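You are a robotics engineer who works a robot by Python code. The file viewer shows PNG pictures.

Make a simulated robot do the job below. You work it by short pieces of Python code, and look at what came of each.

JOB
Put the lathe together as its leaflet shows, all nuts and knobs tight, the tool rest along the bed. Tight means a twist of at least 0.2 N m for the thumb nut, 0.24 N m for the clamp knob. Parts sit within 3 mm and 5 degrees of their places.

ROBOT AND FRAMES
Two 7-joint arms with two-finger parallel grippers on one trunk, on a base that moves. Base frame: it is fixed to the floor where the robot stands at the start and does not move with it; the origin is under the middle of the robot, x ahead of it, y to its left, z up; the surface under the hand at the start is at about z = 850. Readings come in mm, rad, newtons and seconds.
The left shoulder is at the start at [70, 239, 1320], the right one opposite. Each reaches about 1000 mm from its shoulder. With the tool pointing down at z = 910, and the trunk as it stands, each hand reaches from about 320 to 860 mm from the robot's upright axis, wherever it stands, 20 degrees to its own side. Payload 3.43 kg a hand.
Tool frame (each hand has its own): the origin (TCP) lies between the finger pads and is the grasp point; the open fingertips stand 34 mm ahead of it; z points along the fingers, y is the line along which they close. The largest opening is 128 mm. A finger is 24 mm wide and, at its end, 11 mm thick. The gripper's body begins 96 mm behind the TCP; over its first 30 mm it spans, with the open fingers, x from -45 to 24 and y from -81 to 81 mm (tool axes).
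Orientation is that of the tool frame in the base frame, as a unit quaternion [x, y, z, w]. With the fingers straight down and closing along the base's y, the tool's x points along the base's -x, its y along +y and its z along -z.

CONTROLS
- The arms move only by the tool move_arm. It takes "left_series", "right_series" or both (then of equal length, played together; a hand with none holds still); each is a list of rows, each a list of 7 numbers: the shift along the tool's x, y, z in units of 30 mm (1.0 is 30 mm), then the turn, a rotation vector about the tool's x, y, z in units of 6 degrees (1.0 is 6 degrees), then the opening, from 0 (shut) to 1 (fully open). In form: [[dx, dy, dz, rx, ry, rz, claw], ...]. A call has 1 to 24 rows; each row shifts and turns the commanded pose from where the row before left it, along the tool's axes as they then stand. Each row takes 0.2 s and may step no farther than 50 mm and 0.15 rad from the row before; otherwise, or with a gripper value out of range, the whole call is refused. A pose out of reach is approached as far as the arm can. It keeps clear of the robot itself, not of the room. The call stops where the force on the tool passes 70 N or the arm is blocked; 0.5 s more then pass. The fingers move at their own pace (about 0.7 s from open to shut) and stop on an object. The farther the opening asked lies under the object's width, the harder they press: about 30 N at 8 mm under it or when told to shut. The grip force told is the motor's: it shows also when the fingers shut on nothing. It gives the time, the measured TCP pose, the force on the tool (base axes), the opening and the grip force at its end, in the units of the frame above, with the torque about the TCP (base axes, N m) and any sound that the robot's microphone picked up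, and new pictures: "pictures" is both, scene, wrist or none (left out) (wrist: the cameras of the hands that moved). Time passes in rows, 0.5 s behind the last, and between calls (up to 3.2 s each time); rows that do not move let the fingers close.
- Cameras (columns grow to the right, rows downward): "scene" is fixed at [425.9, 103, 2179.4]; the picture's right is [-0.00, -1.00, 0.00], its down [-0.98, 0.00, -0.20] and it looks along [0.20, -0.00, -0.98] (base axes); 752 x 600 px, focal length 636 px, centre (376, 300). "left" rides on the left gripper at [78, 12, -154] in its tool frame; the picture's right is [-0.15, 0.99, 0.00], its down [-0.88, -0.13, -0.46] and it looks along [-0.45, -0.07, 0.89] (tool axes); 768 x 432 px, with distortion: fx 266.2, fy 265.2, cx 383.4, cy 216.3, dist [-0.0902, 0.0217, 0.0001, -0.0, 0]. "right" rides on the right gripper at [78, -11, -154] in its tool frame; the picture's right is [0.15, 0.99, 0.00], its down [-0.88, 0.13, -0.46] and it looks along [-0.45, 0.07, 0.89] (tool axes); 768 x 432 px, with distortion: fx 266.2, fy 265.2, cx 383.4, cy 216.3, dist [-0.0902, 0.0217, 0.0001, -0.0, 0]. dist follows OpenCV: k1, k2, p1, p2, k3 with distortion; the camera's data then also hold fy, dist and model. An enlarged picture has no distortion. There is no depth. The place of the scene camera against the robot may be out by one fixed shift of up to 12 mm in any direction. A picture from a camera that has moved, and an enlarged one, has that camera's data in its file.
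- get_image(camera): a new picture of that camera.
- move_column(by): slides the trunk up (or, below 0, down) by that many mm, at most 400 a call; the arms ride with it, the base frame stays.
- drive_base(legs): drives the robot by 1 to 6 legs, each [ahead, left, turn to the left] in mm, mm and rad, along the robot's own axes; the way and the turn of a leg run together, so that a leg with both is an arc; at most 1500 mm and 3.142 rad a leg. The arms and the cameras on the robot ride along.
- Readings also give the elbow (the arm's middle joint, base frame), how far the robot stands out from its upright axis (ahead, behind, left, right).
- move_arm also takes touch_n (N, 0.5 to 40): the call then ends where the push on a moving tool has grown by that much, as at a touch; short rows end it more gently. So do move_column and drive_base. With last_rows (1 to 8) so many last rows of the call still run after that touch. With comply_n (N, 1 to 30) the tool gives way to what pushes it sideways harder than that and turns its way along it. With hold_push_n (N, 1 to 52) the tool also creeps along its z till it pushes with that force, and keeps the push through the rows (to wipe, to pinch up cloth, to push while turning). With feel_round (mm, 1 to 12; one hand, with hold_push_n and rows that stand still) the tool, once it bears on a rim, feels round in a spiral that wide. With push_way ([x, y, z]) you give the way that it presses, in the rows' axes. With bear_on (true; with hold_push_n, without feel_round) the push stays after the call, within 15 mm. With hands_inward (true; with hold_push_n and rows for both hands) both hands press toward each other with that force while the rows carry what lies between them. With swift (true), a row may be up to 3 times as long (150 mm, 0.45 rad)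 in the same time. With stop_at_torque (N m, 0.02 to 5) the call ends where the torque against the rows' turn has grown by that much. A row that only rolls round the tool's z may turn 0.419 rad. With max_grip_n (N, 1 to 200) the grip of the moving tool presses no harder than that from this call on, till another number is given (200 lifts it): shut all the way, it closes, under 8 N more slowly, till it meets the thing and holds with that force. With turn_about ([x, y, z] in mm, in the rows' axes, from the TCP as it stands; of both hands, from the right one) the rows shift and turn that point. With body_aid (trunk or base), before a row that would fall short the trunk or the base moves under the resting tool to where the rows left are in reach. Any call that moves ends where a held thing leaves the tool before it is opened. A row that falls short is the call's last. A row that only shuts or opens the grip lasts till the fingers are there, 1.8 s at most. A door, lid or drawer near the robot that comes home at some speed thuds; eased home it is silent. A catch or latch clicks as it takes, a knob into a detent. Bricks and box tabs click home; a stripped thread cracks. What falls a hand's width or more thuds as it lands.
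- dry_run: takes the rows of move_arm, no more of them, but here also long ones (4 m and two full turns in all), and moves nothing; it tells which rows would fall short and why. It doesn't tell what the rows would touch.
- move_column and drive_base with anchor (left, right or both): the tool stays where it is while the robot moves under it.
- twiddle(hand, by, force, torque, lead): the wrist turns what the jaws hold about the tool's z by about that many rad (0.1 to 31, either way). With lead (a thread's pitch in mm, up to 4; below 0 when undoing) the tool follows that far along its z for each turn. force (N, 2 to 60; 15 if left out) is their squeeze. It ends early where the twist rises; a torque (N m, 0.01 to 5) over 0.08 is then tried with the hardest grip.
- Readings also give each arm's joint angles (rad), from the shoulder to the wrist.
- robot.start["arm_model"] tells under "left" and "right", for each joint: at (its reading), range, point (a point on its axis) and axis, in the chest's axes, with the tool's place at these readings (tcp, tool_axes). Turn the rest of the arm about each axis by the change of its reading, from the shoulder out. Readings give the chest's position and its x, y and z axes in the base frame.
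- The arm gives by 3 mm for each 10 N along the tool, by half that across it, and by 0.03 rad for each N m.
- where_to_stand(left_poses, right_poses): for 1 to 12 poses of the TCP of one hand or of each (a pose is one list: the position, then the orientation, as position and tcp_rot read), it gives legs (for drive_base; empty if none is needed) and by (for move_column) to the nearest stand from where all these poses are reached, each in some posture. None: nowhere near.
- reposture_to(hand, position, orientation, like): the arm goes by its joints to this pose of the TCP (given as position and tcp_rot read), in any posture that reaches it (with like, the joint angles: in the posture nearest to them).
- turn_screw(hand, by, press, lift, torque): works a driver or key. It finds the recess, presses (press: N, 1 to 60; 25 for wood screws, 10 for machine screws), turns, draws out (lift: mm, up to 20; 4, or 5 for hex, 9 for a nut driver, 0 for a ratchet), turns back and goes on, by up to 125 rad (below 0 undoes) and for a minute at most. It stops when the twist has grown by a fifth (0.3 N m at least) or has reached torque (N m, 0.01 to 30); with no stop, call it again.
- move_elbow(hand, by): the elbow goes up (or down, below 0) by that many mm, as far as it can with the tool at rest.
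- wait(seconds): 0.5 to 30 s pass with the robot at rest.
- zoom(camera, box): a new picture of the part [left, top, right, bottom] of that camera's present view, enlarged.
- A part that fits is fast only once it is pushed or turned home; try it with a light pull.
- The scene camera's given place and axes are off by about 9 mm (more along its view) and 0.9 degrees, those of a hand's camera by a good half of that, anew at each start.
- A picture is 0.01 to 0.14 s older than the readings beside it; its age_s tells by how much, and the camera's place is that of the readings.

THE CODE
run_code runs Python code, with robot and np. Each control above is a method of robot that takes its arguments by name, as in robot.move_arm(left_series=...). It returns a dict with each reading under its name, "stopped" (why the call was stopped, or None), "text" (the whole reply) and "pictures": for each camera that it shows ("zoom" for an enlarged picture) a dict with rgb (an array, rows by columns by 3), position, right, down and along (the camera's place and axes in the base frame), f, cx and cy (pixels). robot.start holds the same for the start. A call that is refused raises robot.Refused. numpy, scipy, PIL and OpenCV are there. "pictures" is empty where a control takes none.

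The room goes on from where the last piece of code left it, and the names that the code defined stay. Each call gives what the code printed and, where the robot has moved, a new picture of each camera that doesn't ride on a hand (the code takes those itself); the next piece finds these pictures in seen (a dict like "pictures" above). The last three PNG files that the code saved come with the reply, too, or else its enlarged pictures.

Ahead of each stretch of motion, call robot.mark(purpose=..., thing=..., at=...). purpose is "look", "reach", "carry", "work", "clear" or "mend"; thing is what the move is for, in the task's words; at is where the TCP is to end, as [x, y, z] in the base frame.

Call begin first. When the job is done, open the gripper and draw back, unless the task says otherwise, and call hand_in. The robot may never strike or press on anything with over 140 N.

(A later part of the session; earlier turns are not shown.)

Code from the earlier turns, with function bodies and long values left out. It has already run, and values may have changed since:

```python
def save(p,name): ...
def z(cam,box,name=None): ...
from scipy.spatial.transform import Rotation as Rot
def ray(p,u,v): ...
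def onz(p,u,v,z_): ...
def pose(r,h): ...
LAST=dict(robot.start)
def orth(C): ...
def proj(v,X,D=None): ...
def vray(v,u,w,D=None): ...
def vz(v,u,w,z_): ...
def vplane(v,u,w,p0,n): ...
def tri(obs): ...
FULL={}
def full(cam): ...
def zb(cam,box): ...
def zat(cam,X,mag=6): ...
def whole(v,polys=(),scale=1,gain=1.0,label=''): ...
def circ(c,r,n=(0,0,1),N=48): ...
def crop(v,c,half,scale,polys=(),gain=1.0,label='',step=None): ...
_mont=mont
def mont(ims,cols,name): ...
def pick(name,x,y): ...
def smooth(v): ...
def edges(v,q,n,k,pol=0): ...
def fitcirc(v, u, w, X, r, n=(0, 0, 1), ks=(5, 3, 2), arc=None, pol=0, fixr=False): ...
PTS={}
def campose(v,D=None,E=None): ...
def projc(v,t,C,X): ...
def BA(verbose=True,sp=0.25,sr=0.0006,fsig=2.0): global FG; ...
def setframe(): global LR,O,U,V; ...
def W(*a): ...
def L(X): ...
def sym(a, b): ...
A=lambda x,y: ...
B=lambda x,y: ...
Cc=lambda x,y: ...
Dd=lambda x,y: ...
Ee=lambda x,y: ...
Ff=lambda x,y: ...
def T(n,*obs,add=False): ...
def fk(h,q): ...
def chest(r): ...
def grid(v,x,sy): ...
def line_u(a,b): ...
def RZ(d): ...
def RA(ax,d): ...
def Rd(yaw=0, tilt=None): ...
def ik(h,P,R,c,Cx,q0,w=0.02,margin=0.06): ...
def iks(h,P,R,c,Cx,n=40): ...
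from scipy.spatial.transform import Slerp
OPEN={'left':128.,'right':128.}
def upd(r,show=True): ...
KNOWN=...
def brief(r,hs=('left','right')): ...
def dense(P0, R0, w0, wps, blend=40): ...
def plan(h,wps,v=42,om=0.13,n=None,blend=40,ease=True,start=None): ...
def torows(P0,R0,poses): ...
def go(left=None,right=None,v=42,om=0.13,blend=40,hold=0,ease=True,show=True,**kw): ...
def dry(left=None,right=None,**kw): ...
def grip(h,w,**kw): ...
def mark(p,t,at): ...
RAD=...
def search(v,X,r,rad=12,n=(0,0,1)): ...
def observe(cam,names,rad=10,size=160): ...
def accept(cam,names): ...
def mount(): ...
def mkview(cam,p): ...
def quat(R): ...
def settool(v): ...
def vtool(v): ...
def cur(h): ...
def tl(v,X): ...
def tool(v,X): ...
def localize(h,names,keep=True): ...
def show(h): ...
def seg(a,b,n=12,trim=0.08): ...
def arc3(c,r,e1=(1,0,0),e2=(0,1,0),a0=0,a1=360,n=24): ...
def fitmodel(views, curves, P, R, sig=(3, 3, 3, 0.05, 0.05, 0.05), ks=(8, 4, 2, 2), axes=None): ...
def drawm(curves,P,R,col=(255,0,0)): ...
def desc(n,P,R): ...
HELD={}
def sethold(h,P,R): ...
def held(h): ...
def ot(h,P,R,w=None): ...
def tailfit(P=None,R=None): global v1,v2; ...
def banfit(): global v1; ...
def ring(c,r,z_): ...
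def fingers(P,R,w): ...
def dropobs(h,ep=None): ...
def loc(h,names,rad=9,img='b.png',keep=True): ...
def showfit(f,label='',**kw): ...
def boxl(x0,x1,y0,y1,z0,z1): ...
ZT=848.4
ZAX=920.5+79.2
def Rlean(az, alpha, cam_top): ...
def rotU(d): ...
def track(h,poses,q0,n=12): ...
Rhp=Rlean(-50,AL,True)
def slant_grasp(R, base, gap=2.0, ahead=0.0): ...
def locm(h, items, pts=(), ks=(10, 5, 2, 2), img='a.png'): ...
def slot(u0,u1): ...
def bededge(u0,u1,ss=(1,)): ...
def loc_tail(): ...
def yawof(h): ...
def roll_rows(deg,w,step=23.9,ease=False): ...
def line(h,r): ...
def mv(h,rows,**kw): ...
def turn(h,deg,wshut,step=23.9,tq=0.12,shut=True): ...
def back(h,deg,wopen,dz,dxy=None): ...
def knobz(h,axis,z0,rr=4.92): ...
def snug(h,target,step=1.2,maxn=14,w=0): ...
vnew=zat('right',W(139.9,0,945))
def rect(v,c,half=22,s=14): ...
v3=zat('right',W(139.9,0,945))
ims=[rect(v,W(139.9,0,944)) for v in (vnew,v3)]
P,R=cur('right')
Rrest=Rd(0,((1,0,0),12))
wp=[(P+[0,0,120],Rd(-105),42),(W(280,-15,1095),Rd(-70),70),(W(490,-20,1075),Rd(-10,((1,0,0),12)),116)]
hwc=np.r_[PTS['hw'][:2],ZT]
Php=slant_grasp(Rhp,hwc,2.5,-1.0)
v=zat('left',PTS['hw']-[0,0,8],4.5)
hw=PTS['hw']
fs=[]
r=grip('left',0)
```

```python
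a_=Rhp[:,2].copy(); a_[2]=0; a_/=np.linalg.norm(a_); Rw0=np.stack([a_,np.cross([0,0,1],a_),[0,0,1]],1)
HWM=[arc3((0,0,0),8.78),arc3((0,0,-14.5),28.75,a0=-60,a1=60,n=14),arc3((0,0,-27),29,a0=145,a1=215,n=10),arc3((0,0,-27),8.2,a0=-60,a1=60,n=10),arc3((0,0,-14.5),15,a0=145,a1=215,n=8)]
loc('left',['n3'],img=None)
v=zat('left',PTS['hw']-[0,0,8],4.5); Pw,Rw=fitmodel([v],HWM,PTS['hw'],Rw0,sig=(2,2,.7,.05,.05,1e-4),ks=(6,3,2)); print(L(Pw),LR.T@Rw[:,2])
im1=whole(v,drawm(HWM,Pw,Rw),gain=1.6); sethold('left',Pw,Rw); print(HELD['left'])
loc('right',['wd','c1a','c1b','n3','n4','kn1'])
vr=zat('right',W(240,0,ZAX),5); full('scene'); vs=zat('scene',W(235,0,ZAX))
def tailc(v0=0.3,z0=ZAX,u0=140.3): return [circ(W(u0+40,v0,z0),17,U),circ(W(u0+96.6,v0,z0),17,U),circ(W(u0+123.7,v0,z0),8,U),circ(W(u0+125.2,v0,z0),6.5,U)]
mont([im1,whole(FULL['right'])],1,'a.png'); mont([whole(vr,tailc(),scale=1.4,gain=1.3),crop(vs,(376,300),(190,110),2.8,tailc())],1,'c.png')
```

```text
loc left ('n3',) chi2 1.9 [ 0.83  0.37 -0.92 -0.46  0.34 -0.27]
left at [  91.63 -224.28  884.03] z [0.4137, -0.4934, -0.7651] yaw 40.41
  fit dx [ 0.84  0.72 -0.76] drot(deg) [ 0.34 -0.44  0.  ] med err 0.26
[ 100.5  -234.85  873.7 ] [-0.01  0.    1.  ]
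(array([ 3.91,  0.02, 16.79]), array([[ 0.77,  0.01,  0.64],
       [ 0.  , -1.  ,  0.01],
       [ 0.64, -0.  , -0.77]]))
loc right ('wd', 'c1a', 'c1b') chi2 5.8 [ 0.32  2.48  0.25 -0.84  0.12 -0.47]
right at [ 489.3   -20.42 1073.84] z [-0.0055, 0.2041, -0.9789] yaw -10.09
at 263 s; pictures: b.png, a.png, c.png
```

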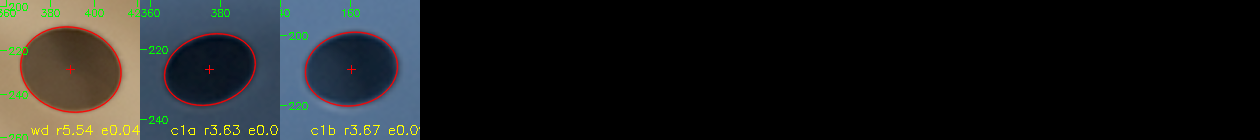

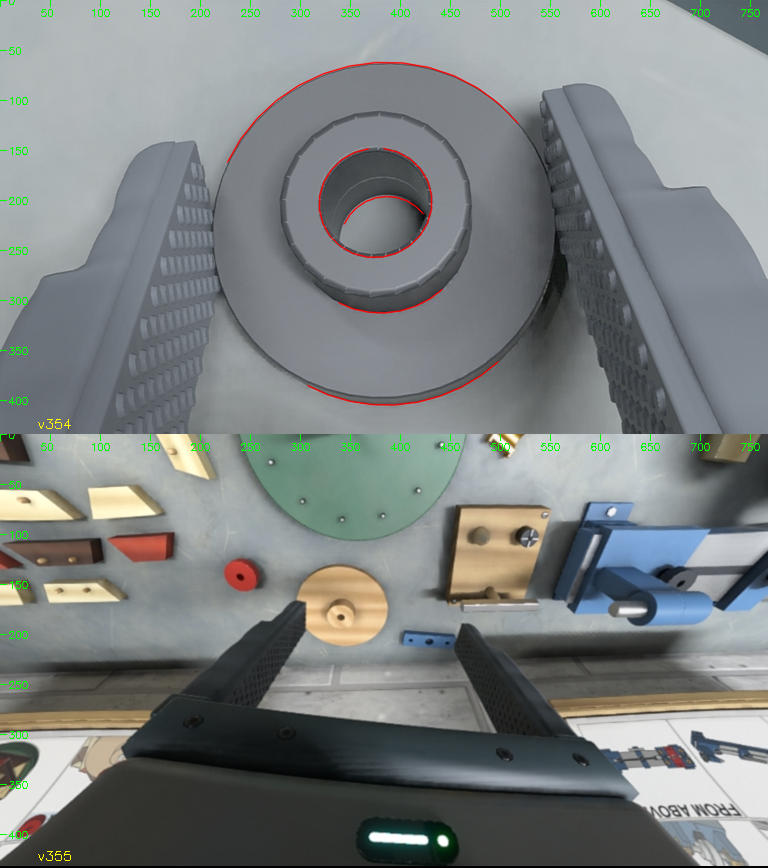

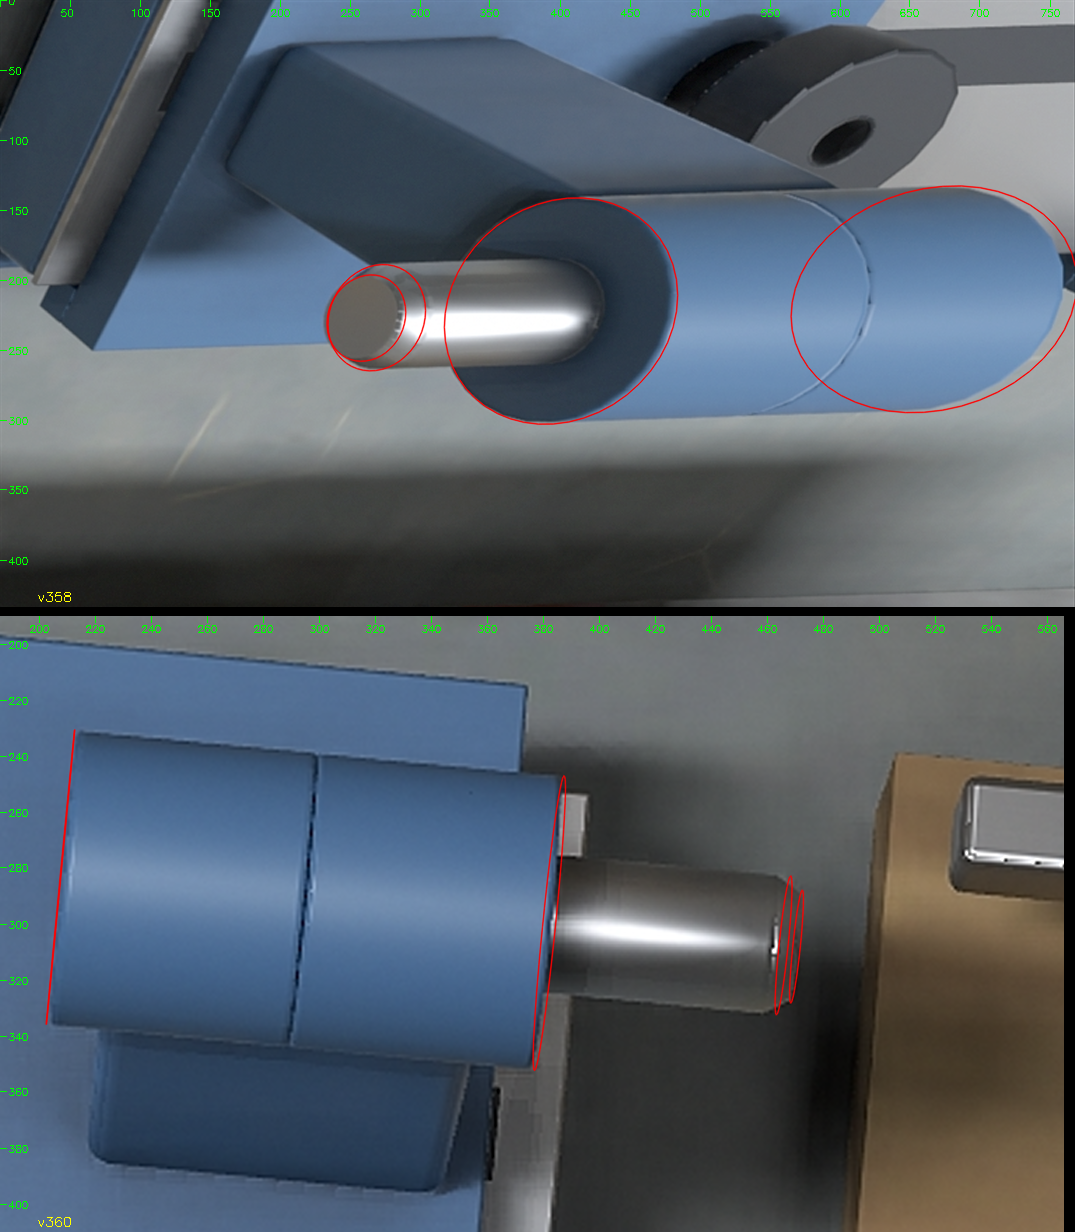

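```python
BOX=dict(table=(-480,1500,-302,193,800,ZT),wall=(-2000,2000,193,300,0,2500),shelf=(-125,322,86,193,1034,1052),shelf2=(665,1100,86,193,1034,1052),
 bed=(-290,245,-45,45,ZT,908.5),deck=(-290,-120,-59,59,908,948),pL=(-282,-258,-43,43,948,1012),pR=(-152,-128,-43,43,948,1012),
 sLB=(-273,-267,28,34,1012,1039),sLF=(-273,-267,-34,-28,1012,1039),sRB=(-143,-137,28,34,1012,1039),sRF=(-143,-137,-34,-28,1012,1039),
 banjo=(-18,18,-72,54,908,923),post=(-14,14,-70,-42,923,959),kn1=(-17,17,-17,17,923,947),tplate=(120,235,-54,54,908,921),kn2=(123,157,-17,17,921,945),
 tcol=(187,232,-13,13,921,990),barrel=(180,237,-17,17,983,1017),shaft=(237,265,-8,8,992,1008),holder=(285,396,-65,62,ZT,874),rest=(290,390,37,48,907,921),reststem=(334,346,36,49,874,907),
 dc=(302,322,-45,-25,874,898),tc=(357,378,-45,-25,874,902),disc=(395,630,-262,-28,ZT,885),rod=(505,520,-154,-138,885,972),guard=(-382,-257,110,168,ZT,956),spindle=(-440,-225,-185,-125,ZT,935))
for k_,z0 in enumerate(range(1052,1390,30)): BOX['board%d'%k_]=(-108,304,97.5+0.168*(z0-1052),193,z0,z0+30); BOX['boardB%d'%k_]=(688,1100,97.5+0.168*(z0-1052),193,z0,z0+30)
def gpts(w):
    def bx(x0,x1,y0,y1,z0,z1,s=8):
        g=np.meshgrid(*[np.linspace(a,b,max(2,int((b-a)/s)+1)) for a,b in((x0,x1),(y0,y1),(z0,z1))]); return np.stack([a.ravel() for a in g],1)
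    out={}
    out['finger']=np.concatenate([bx(-12,12,w/2,w/2+11,-6,34,6),bx(-12,12,w/2,w/2+17,-96,-6)]); out['finger']=np.concatenate([out['finger'],out['finger']*[1,-1,1]])
    out['body']=np.concatenate([bx(-24,24,-62,62,-150,-96,12),bx(-45,0,-22,22,-150,-100,12),bx(-12,12,-w/2-17,w/2+17,-110,-90,12)])
    out['cam']=bx(65,103,-25,25,-185,-145,12)
    t=np.linspace(0,2*np.pi,16,endpoint=False); out['wrist']=np.concatenate([np.stack([r_*np.cos(t),r_*np.sin(t),0*t+z_],1) for z_,r_ in((-160,38),(-185,45),(-210,58),(-236,62),(-262,58),(-285,35))])
    return out
def boxd(X,b):
    lo=np.array(b[0::2]); hi=np.array(b[1::2]); d=np.maximum(lo-X,X-hi); return np.linalg.norm(np.maximum(d,0),axis=1)+np.minimum(d.max(1),0)
def clear(h,wps,extra=None,thr=15,skip=(),start=None,**kw):
    _,poses=plan(h,wps,v=8,om=0.03,start=start,**kw); best={}
    for P,R,w in poses:
        g=gpts(max(w,LAST[h+'_grip_width']) if extra is not None else w)
        if extra is not None: g['part']=extra@HELD[h][1].T+HELD[h][0]
        for n,X in g.items():
            Xl=L(X@R.T+P)
            for bn,b in BOX.items():
                if bn in skip: continue
                d=boxd(Xl,b).min(); key=(n,bn.rstrip('0123456789') if bn.startswith('board') else bn)
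                if d<best.get(key,(thr,))[0]: best[key]=(round(float(d),1),L(P).round().tolist())
    print('clearance',sorted(best.items(),key=lambda a:a[1][0]))
HWP=np.concatenate([circ((0,0,z_),r_,N=20) for z_,r_ in((0,15),(-14,29),(-26,29))])
RWQ=LR@np.array([[0,0,-1],[0,-1,0],[-1,0,0.]]); print(np.linalg.det(RWQ))
mid=Slerp([0,1],Rot.from_matrix([Rw,RWQ]))
wl=[ot('left',Pw+[0,0,80],Rw),ot('left',W(190,-150,1050),mid(0.5).as_matrix()),ot('left',W(280,-15,1068),RWQ),ot('left',W(280,0.3,1035),RWQ),ot('left',W(272,0.3,ZAX),RWQ)]
clear('left',wl,HWP,blend=25); dry(left=wl+[ot('left',W(237,0.3,ZAX),RWQ)])
```

```text
1.0000000000000002
clearance [(('part', 'table'), (3.0, [92.0, -224.0, 888.0])), (('finger', 'table'), (5.7, [92.0, -224.0, 888.0])), (('part', 'shaft'), (7.8, [262.0, 0.0, 1016.0])), (('finger', 'barrel'), (11.4, [262.0, 0.0, 1013.0]))]
every row is in reach
at 263 s; pictures: scene
```

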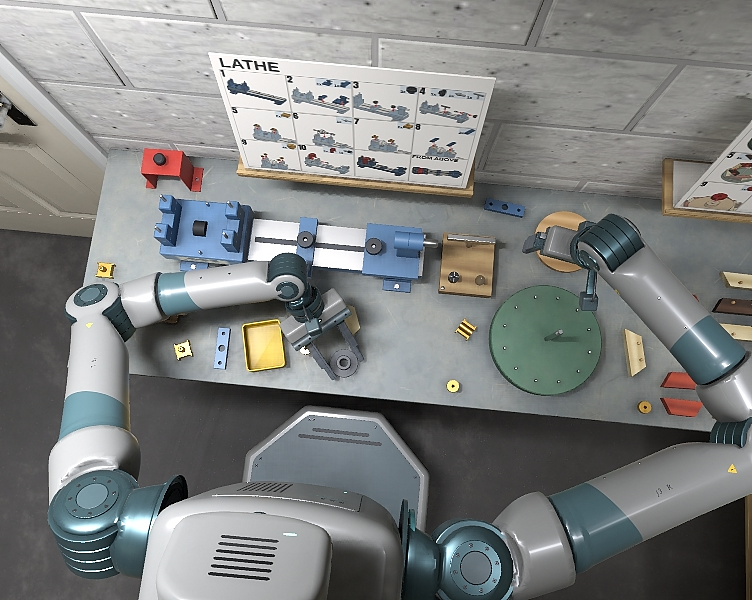

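```python
mark('carry','handwheel',ot('left',W(237,0.3,ZAX),RWQ)[0])
r=go(left=wl,v=42,om=0.145,blend=25)
loc('left',['n3','c1a','c1b','wd','n4'],img='b.png')
Pw,Rw=held('left'); vl=zat('left',Pw+8*U,3.5)
loc('right',['wd','c1a','c1b'],img=None); vr=zat('right',W(270,0,ZAX),4); full('scene'); vs=zat('scene',W(265,0,ZAX))
def tailc(v0=0.3,z0=ZAX): return [circ(W(180.6,v0,z0),17,U),circ(W(180.6,v0,z0),6.2,U),circ(W(236.7,v0,z0),17,U),circ(W(261.8,v0,z0),8,U),circ(W(265.2,v0,z0),6.3,U)]
def hwc_(P,R): return [(circ(P+R[:,2]*z_,r_,R[:,2]),(0,255,255)) for z_,r_ in((0,8.8),(0,14.5),(-14.5,29),(-26.5,29),(-26.5,8.3))]
print(L(Pw),LR.T@Rw[:,2])
mont([whole(vl,tailc()+hwc_(Pw,Rw),scale=1.4,gain=1.5),whole(vr,tailc()+hwc_(Pw,Rw),scale=1.4,gain=1.5)],1,'a.png'); mont([crop(vs,(376,300),(190,150),2.8,tailc()+hwc_(Pw,Rw),gain=1.4)],1,'c.png')
```

```text
t 268.6 stopped: None {"left joints allow a turn about the tool's z of": [2.443, -3.491], 'stops so far': '1, the hardest at 78 N'}
  left L [ 261.33   -0.73 1015.4 ] z [0.769, 0.007, -0.639] yaw -89.63 F [ 0.27  0.33 -0.8 ] T [ 0.03  0.04 -0.03] w 56.7 g 29.7 q [ 1.09  0.24 -1.29  1.59  1.41 -0.88 -0.4 ]
loc left ('n3', 'c1a', 'c1b', 'wd') chi2 6.3 [ 0.49  1.35 -0.73 -0.41  0.88 -0.44]
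left at [ 260.04   -1.16 1015.49] z [0.7691, 0.005, -0.6391] yaw -89.61
loc right ('wd', 'c1a', 'c1b') chi2 5.6 [ 0.34  2.44  0.11 -0.85  0.1  -0.46]
right at [ 489.32  -20.37 1073.86] z [-0.0055, 0.2042, -0.9789] yaw -10.10
[ 270.46   -1.07 1001.76] [-1.  0.  0.]
at 269 s; pictures: scene, b.png, a.png, c.png
```

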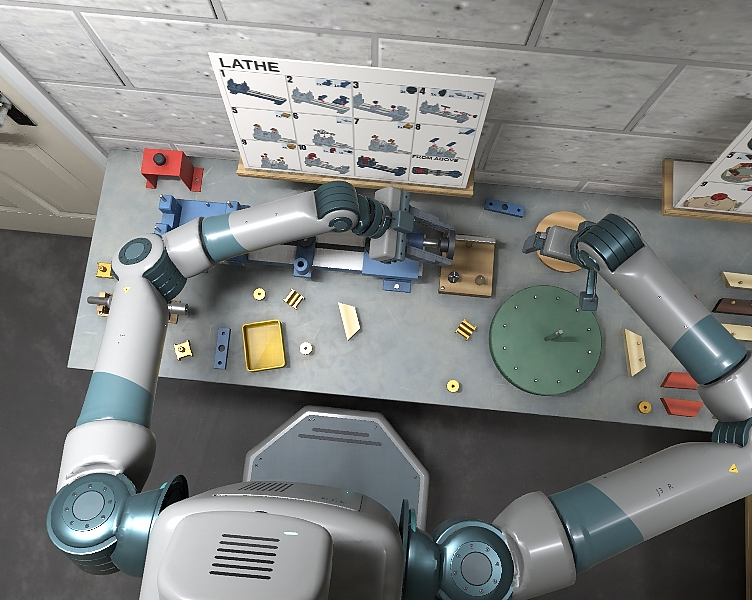

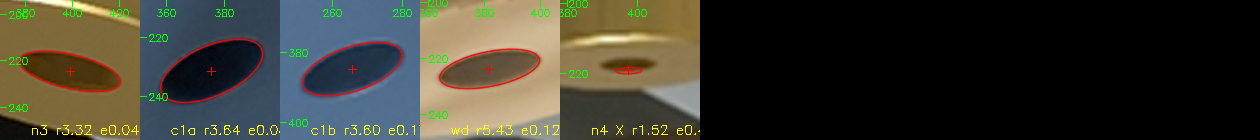

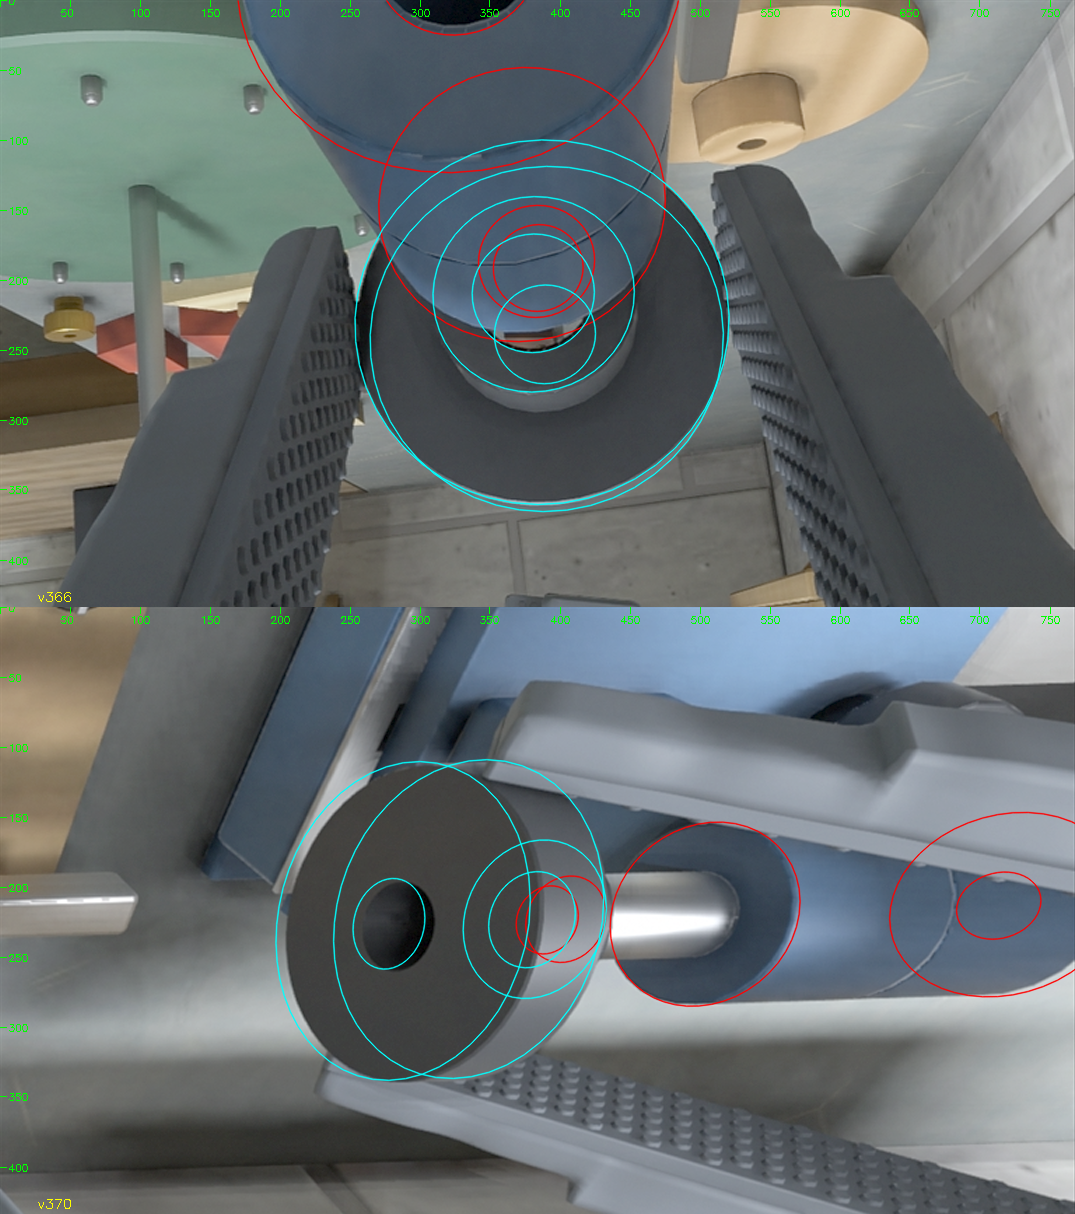

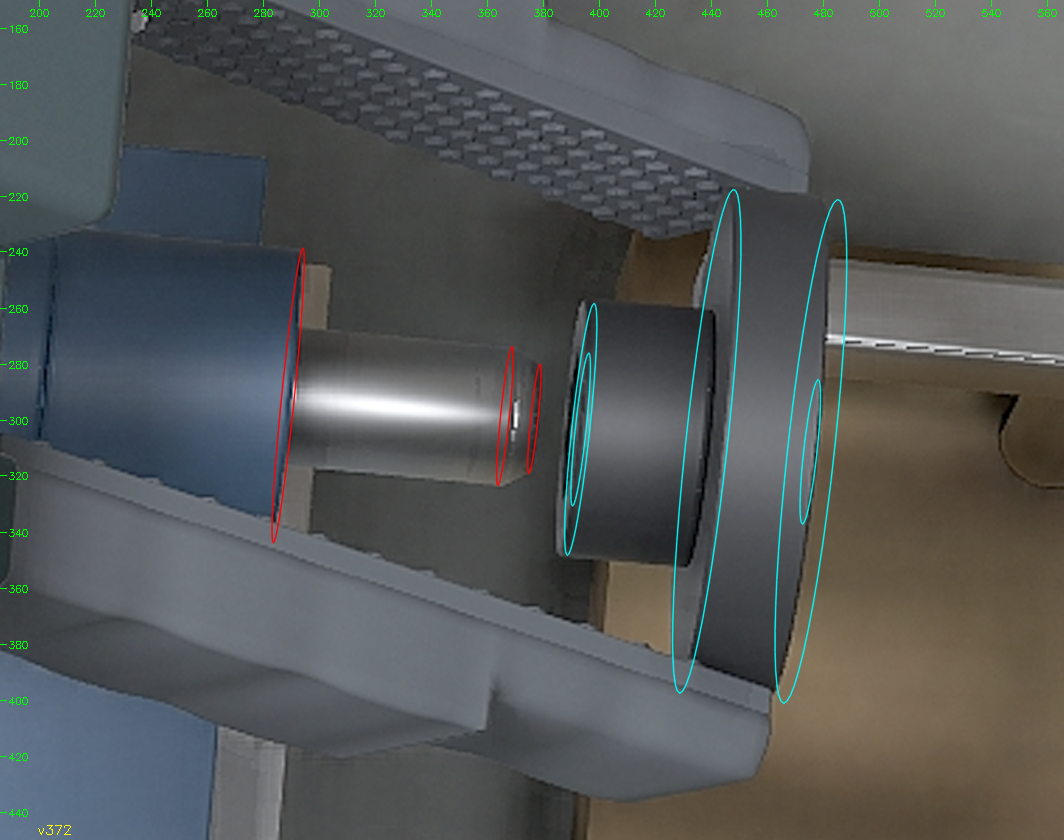

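```python
print('outer face u',L(vz(*Cc(829,260),ZAX)),L(vz(*Cc(779,660),ZAX)),'hub face',L(vz(*Cc(583,302),ZAX+1)),L(vz(*Cc(558,553),ZAX+1)),'shaft edges',L(vz(*Cc(450,342),ZAX)),L(vz(*Cc(440,480),ZAX)),'hub edges',L(vz(*Cc(660,306),ZAX+1)),L(vz(*Cc(630,561),ZAX+1)))
f1=fitcirc(*A(398,926),W(295.2,0,ZAX),8.3,U,ks=(3,2)); f2=fitcirc(*A(413,924),W(295.2,0,ZAX),28.7,U,ks=(4,2)); f3=fitcirc(vr,*proj(vr,W(236.7,.3,ZAX)),W(236.7,0,ZAX),16.7,U,ks=(2,2),arc=(-80,110))
vl2=zat('left',W(180.6,0,ZAX),3); f4=fitcirc(vl2,*proj(vl2,W(180.6,.3,ZAX)),W(180.6,0,ZAX),6.2,U,ks=(8,3,2))
f5=fitcirc(vl,*proj(vl,Pw+14.5*U),W(284.5,0,ZAX),28.75,U,ks=(4,2),arc=(30,150),fixr=True)
for f in (f1,f2,f3,f4,f5): print(L(f['c']),f['r'],f['err'])
mont([showfit(f,size=300,gain=1.6) for f in (f1,f2,f3,f4,f5)],3,'d.png')
```

```text
outer face u [297.66  22.58 999.7 ] [295.49 -25.66 999.7 ] hub face [ 269.67   14.45 1000.7 ] [ 269.17  -15.74 1000.7 ] shaft edges [254.84   8.48 999.7 ] [255.03  -8.11 999.7 ] hub edges [ 278.55   14.84 1000.7 ] [ 277.48  -15.89 1000.7 ]
[ 295.2    -0.73 1002.12] 8.221902848455645 0.0902217104068856
[ 295.2    -1.95 1003.41] 29.167667970914895 0.2651034668046627
[236.7    0.42 999.33] 16.75548863713829 0.3935816497419551
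[180.6    0.38 998.86] 6.214456803780888 0.12168356074593659
[ 284.5    -1.13 1001.66] 28.75 0.21212048421608592
at 269 s; pictures: d.png
```

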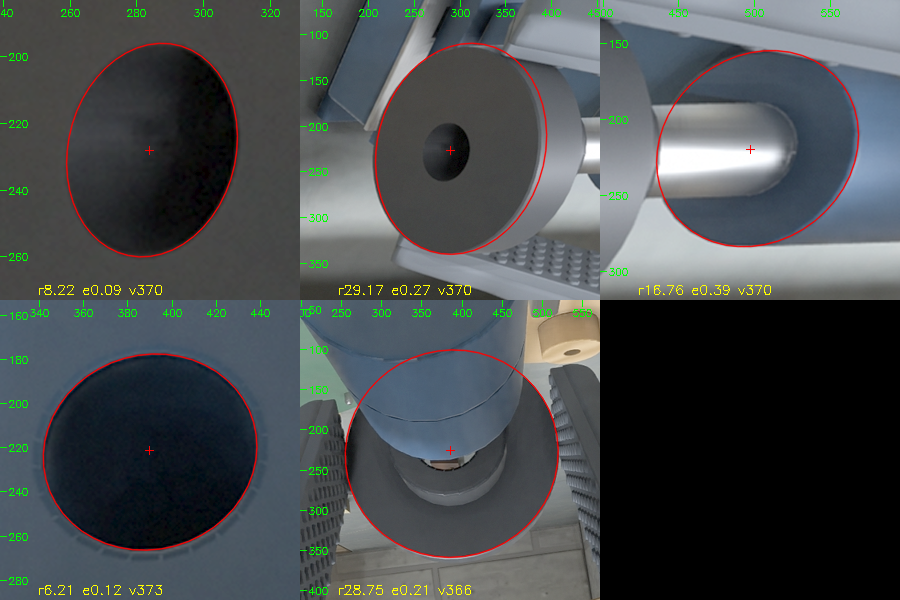

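```python
P,R=cur('left'); d=1.3*V+np.array([0,0,-2.7])
r=go(left=[(P+d-1.0*U,R),(P+d-35*U,R)],v=3,blend=0.5,touch_n=10)
def hwlook():
    global vl,vr,vs
    loc('left',['n3','c1a','c1b','wd'],img=None); Pw,Rw=held('left'); print('held',L(Pw),LR.T@Rw[:,2])
    loc('right',['wd','c1a','c1b'],img=None); vr=zat('right',W(255,0,ZAX),4); full('scene'); vs=zat('scene',W(255,0,ZAX))
    mont([whole(vr,tailc(),scale=1.4,gain=1.5),crop(vs,(376,300),(190,120),2.8,tailc(),gain=1.4)],1,'a.png')
hwlook()
```

```text
t 271.8 stopped: None {"left joints allow a turn about the tool's z of": [2.443, -3.491], 'stops so far': '1, the hardest at 78 N'}
  left L [ 227.9    -0.31 1013.6 ] z [0.769, 0.008, -0.639] yaw -89.51 F [ 3.36  4.37 -2.7 ] T [0.05 0.09 0.07] w 56.7 g 30.3 q [ 1.08  0.3  -1.28  1.64  1.43 -0.89 -0.43]
loc left ('n3', 'c1a', 'c1b') chi2 7.9 [ 2.45 -0.03 -0.26  0.1   1.06 -0.73]
left at [ 227.32   -0.13 1012.5 ] z [0.7682, 0.0074, -0.6402] yaw -89.61
held [237.72  -0.   998.74] [-1.  0.  0.]
loc right ('wd', 'c1a', 'c1b') chi2 4.1 [ 0.39  2.05  0.   -0.75  0.1  -0.37]
right at [ 489.81  -20.05 1073.66] z [-0.0057, 0.2033, -0.9791] yaw -10.12
at 272 s; pictures: scene, a.png
```

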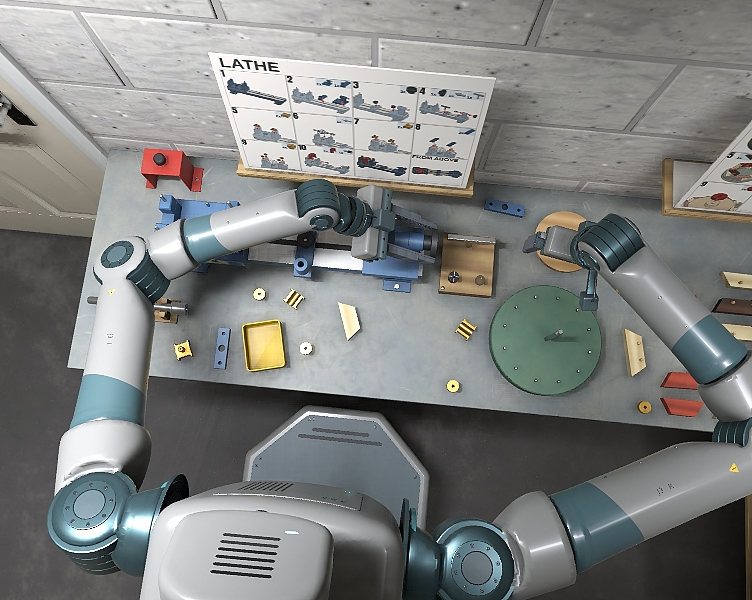

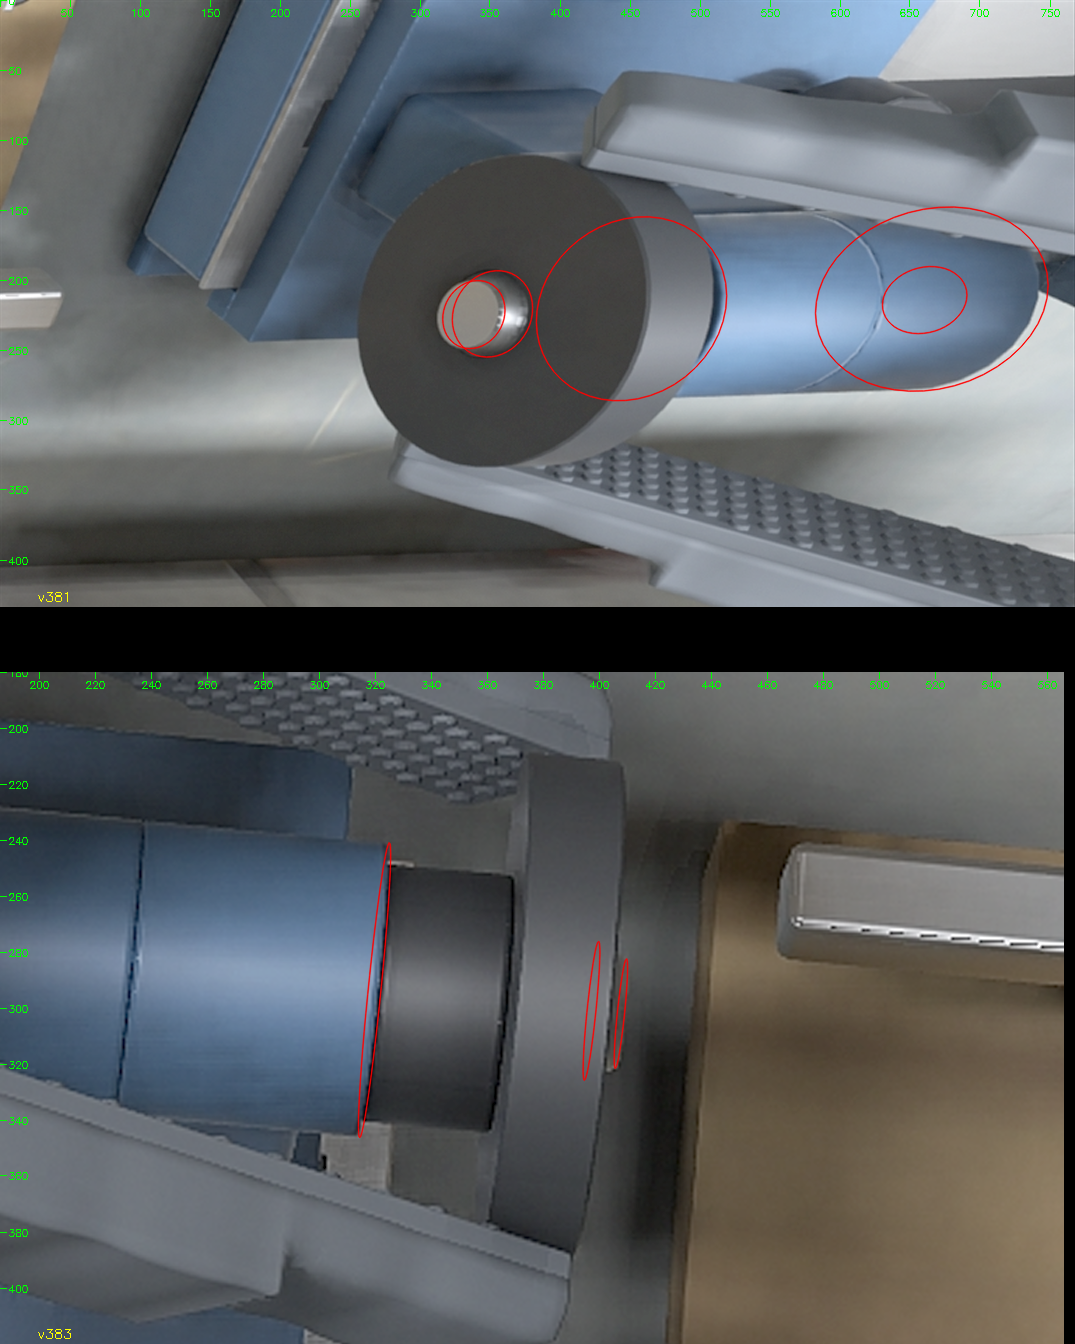

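```python
mark('work','handwheel',cur('left')[0])
def press(h,way,n,rows=3,**kw):
    R=pose(LAST,h)[1]; w=R.T@np.asarray(way,float)
    r=mv(h,[[0]*6+[OPEN[h]/128]]*rows,hold_push_n=n,push_way=[float(a) for a in w],**kw); line(h,r)
    ex={k:v for k,v in r.items() if k not in KNOWN and not k.startswith(('left','right','stops so far'))}; print('   ',ex,r.get(h+'_mean force')); return r
def shift(h,d,n=1,still=0,**kw):
    R=pose(LAST,h)[1]; w=R.T@np.asarray(d,float)/n/30
    r=mv(h,[[float(a) for a in w]+[0,0,0,OPEN[h]/128]]*n+[[0]*6+[OPEN[h]/128]]*still,**kw); line(h,r); return r
r=press('left',-U,20)
print(r['text'][-400:])
```

```text
t 272.6 yaw -89.8 L [ 227.7    -0.34 1013.3 ] F [17.48  4.95 -4.1 ] Tz 0.07 w 56.7 g 30  
    {} [2.68, -11.76, -1.75]
3]
right_elbow: [385.8, -406.5, 1311.3]
left joints allow a turn about the tool's z of: [2.443, -3.491]
trunk travel left (down, up): [-802.0, 138.0]
robot x, y, heading: [194.7, 242.5, -0.106]
stands out: [656.0, 299.0, 412.0, 706.0]
chest position: [202.5, 236.0, 1322.7]
chest axes: [[0.9939, -0.1097, -0.005], [0.1098, 0.9939, 0.0041], [0.0045, -0.0046, 1.0]]
stops so far: 1, the hardest at 78 N
at 273 s; pictures: scene
```

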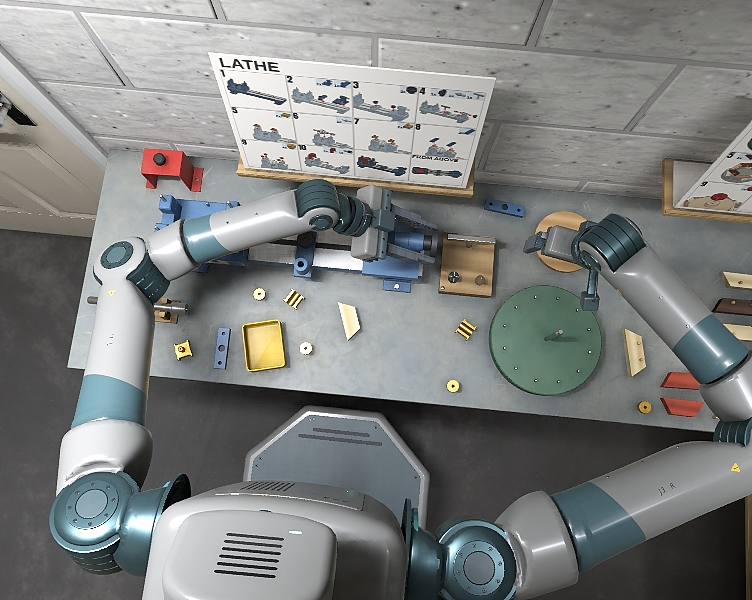

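```python
def pulltest(h,way,fmax=4.5,step=1.5,maxn=6):
    way=np.asarray(way,float); P0=pose(LAST,h)[0]
    for i in range(maxn):
        F=np.array(LAST[h+'_force'])@way
        r=shift(h,way*(step+max(0,F)*0.2))
        F=np.array(r[h+'_force'])@way; mvd=(pose(LAST,h)[0]-P0)@way
        print('     pull %.1f N moved %.1f'%(-F,mvd))
        if -F>fmax or mvd>3.0: break
    return -F,mvd
pulltest('left',U)
hwlook()
```

```text
t 273.2 yaw -89.8 L [ 227.6    -0.35 1013.2 ] F [11.63  2.22 -2.9 ] Tz 0.04 w 56.7 g 30  
     pull -11.6 N moved -0.1
   t 273.7 yaw -89.8 L [ 227.7    -0.34 1013.3 ] F [ 3.78  1.3  -2.7 ] Tz -0.02 w 56.7 g 30  
     pull -3.8 N moved 0.0
   t 274.5 yaw -89.7 L [ 229.02    0.51 1012.3 ] F [-1.17  0.58 -2.  ] Tz -0.03 w 56.7 g 30  
     pull 1.2 N moved 1.3
   t 275.1 yaw -89.8 L [ 231.77    0.19 1011.9 ] F [-0.67  0.63 -2.8 ] Tz -0.01 w 56.7 g 30  
     pull 0.7 N moved 4.1
loc left ('n3', 'c1a', 'c1b') chi2 6.5 [1.17 0.6  0.74 0.43 1.22 0.16]
left at [ 230.84    0.33 1012.23] z [0.771, 0.0068, -0.6368] yaw -89.63
held [241.3    0.45 998.52] [-1.  0. -0.]
loc right ('wd', 'c1a', 'c1b') chi2 3.9 [-0.28  1.41 -0.02 -0.75 -0.25  0.08]
right at [ 488.85  -19.85 1073.46] z [-0.005, 0.2047, -0.9788] yaw -10.10
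at 275 s; pictures: scene, a.png
```

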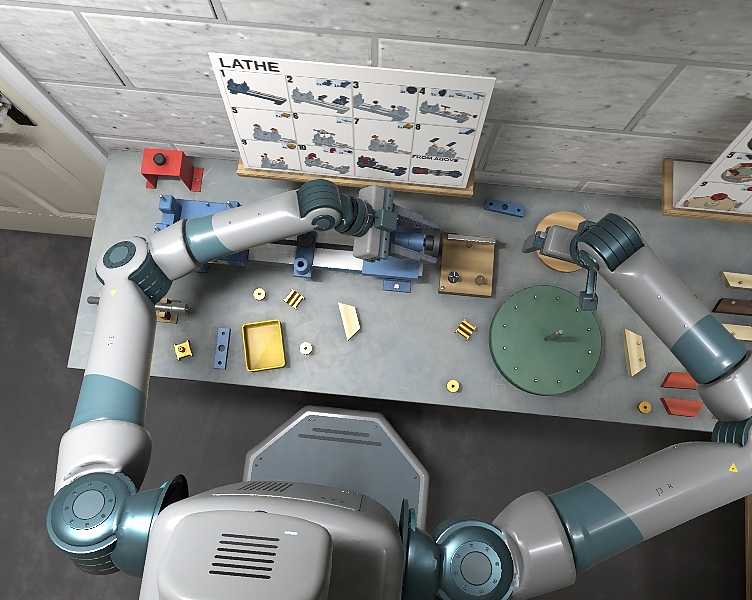

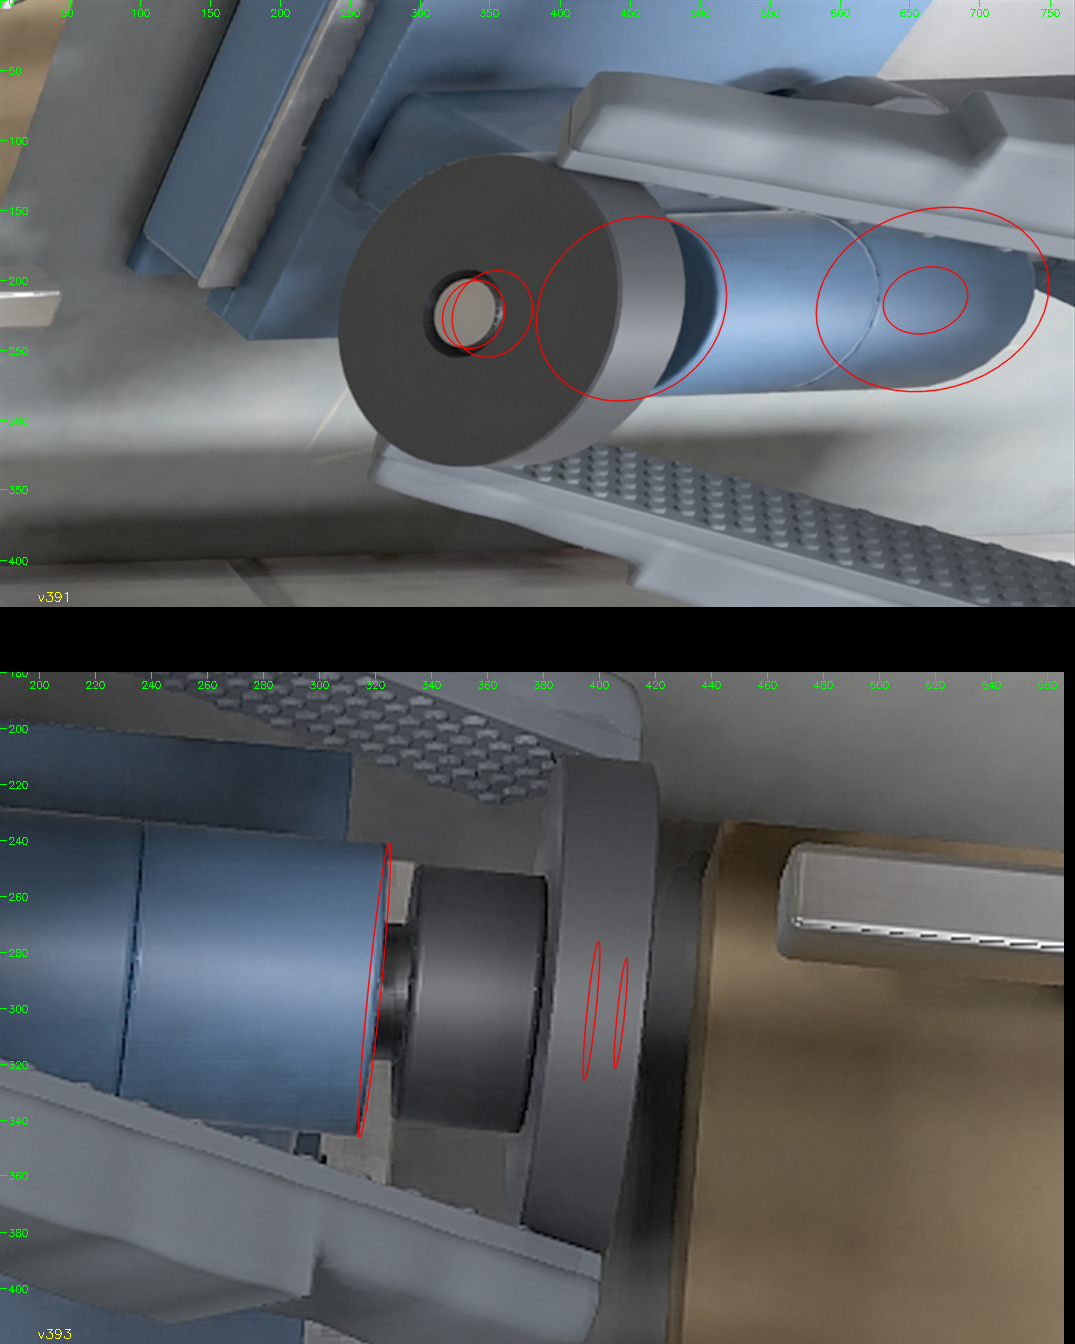

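```python
mark('mend','handwheel',cur('left')[0]-4*U)
P,R=cur('left')
r=go(left=[(P+27*U+[0,0,-0.5],R)],v=10)
P,R=cur('left')
loc('left',['n3','c1a','c1b','wd'],img=None); Pw,Rw=held('left'); print('held',L(Pw))
P,R=cur('left'); d=W(0,0.3,998.9)-Pw; d-=U*(d@U); print(d@LR)
r=go(left=[(P+d-2*U,R),(P+d-(L(Pw)[0]-236.5)*U,R)],v=5,blend=0.5,touch_n=12)
r=press('left',-U,32,rows=7)
hwlook()
```

```text
t 277.2 stopped: None {"left joints allow a turn about the tool's z of": [2.443, -3.491], 'stops so far': '1, the hardest at 78 N'}
  left L [ 259.51    0.28 1012.7 ] z [0.772, 0.005, -0.635] yaw -89.71 F [0.32 0.74 0.9 ] T [ 0.01 -0.02 -0.01] w 56.7 g 29.7 q [ 1.08  0.24 -1.28  1.58  1.41 -0.89 -0.41]
loc left ('n3', 'c1a', 'c1b', 'wd') chi2 16.1 [ 1.03  0.47 -0.53  0.09  1.99 -0.46]
left at [ 257.95   -0.01 1012.26] z [0.7717, 0.0058, -0.636] yaw -89.69
held [268.42   0.09 998.57]
[0.   0.21 0.33]
t 279.1 stopped: None {"left joints allow a turn about the tool's z of": [2.443, -3.491], 'stops so far': '1, the hardest at 78 N'}
  left L [ 228.08   -0.09 1013.6 ] z [0.772, 0.005, -0.635] yaw -89.71 F [ 2.48  2.27 -1.1 ] T [0.05 0.04 0.01] w 56.7 g 29.8 q [ 1.07  0.3  -1.27  1.63  1.43 -0.89 -0.44]
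   t 280.9 yaw -89.7 L [ 206.77   -0.12 1014.9 ] F [-3.16 -0.53  2.9 ] Tz -0.12 w 33.6 g 30 stopped in row 7 (left hand): the held thing left the tool; the commanded pose is now the measured one 
    {'stopped in row 7 (left hand)': 'the held thing left the tool; the commanded pose is now the measured one'} [1.38, -11.87, -1.89]
loc left ('n3', 'c1a', 'c1b', 'wd') chi2 9.5 [ 1.17 -0.51  0.42  0.37  1.23 -0.69]
left at [ 205.44    0.49 1013.64] z [0.7727, 0.0048, -0.6348] yaw -89.64
held [215.94   0.58 999.96] [-1.  0. -0.]
loc right ('wd', 'c1a', 'c1b') chi2 1.7 [ 0.76  0.71 -0.26 -0.44  0.15 -0.04]
right at [ 485.34  -19.88 1074.41] z [-0.0048, 0.2054, -0.9787] yaw -9.89
at 281 s; pictures: scene, a.png
```

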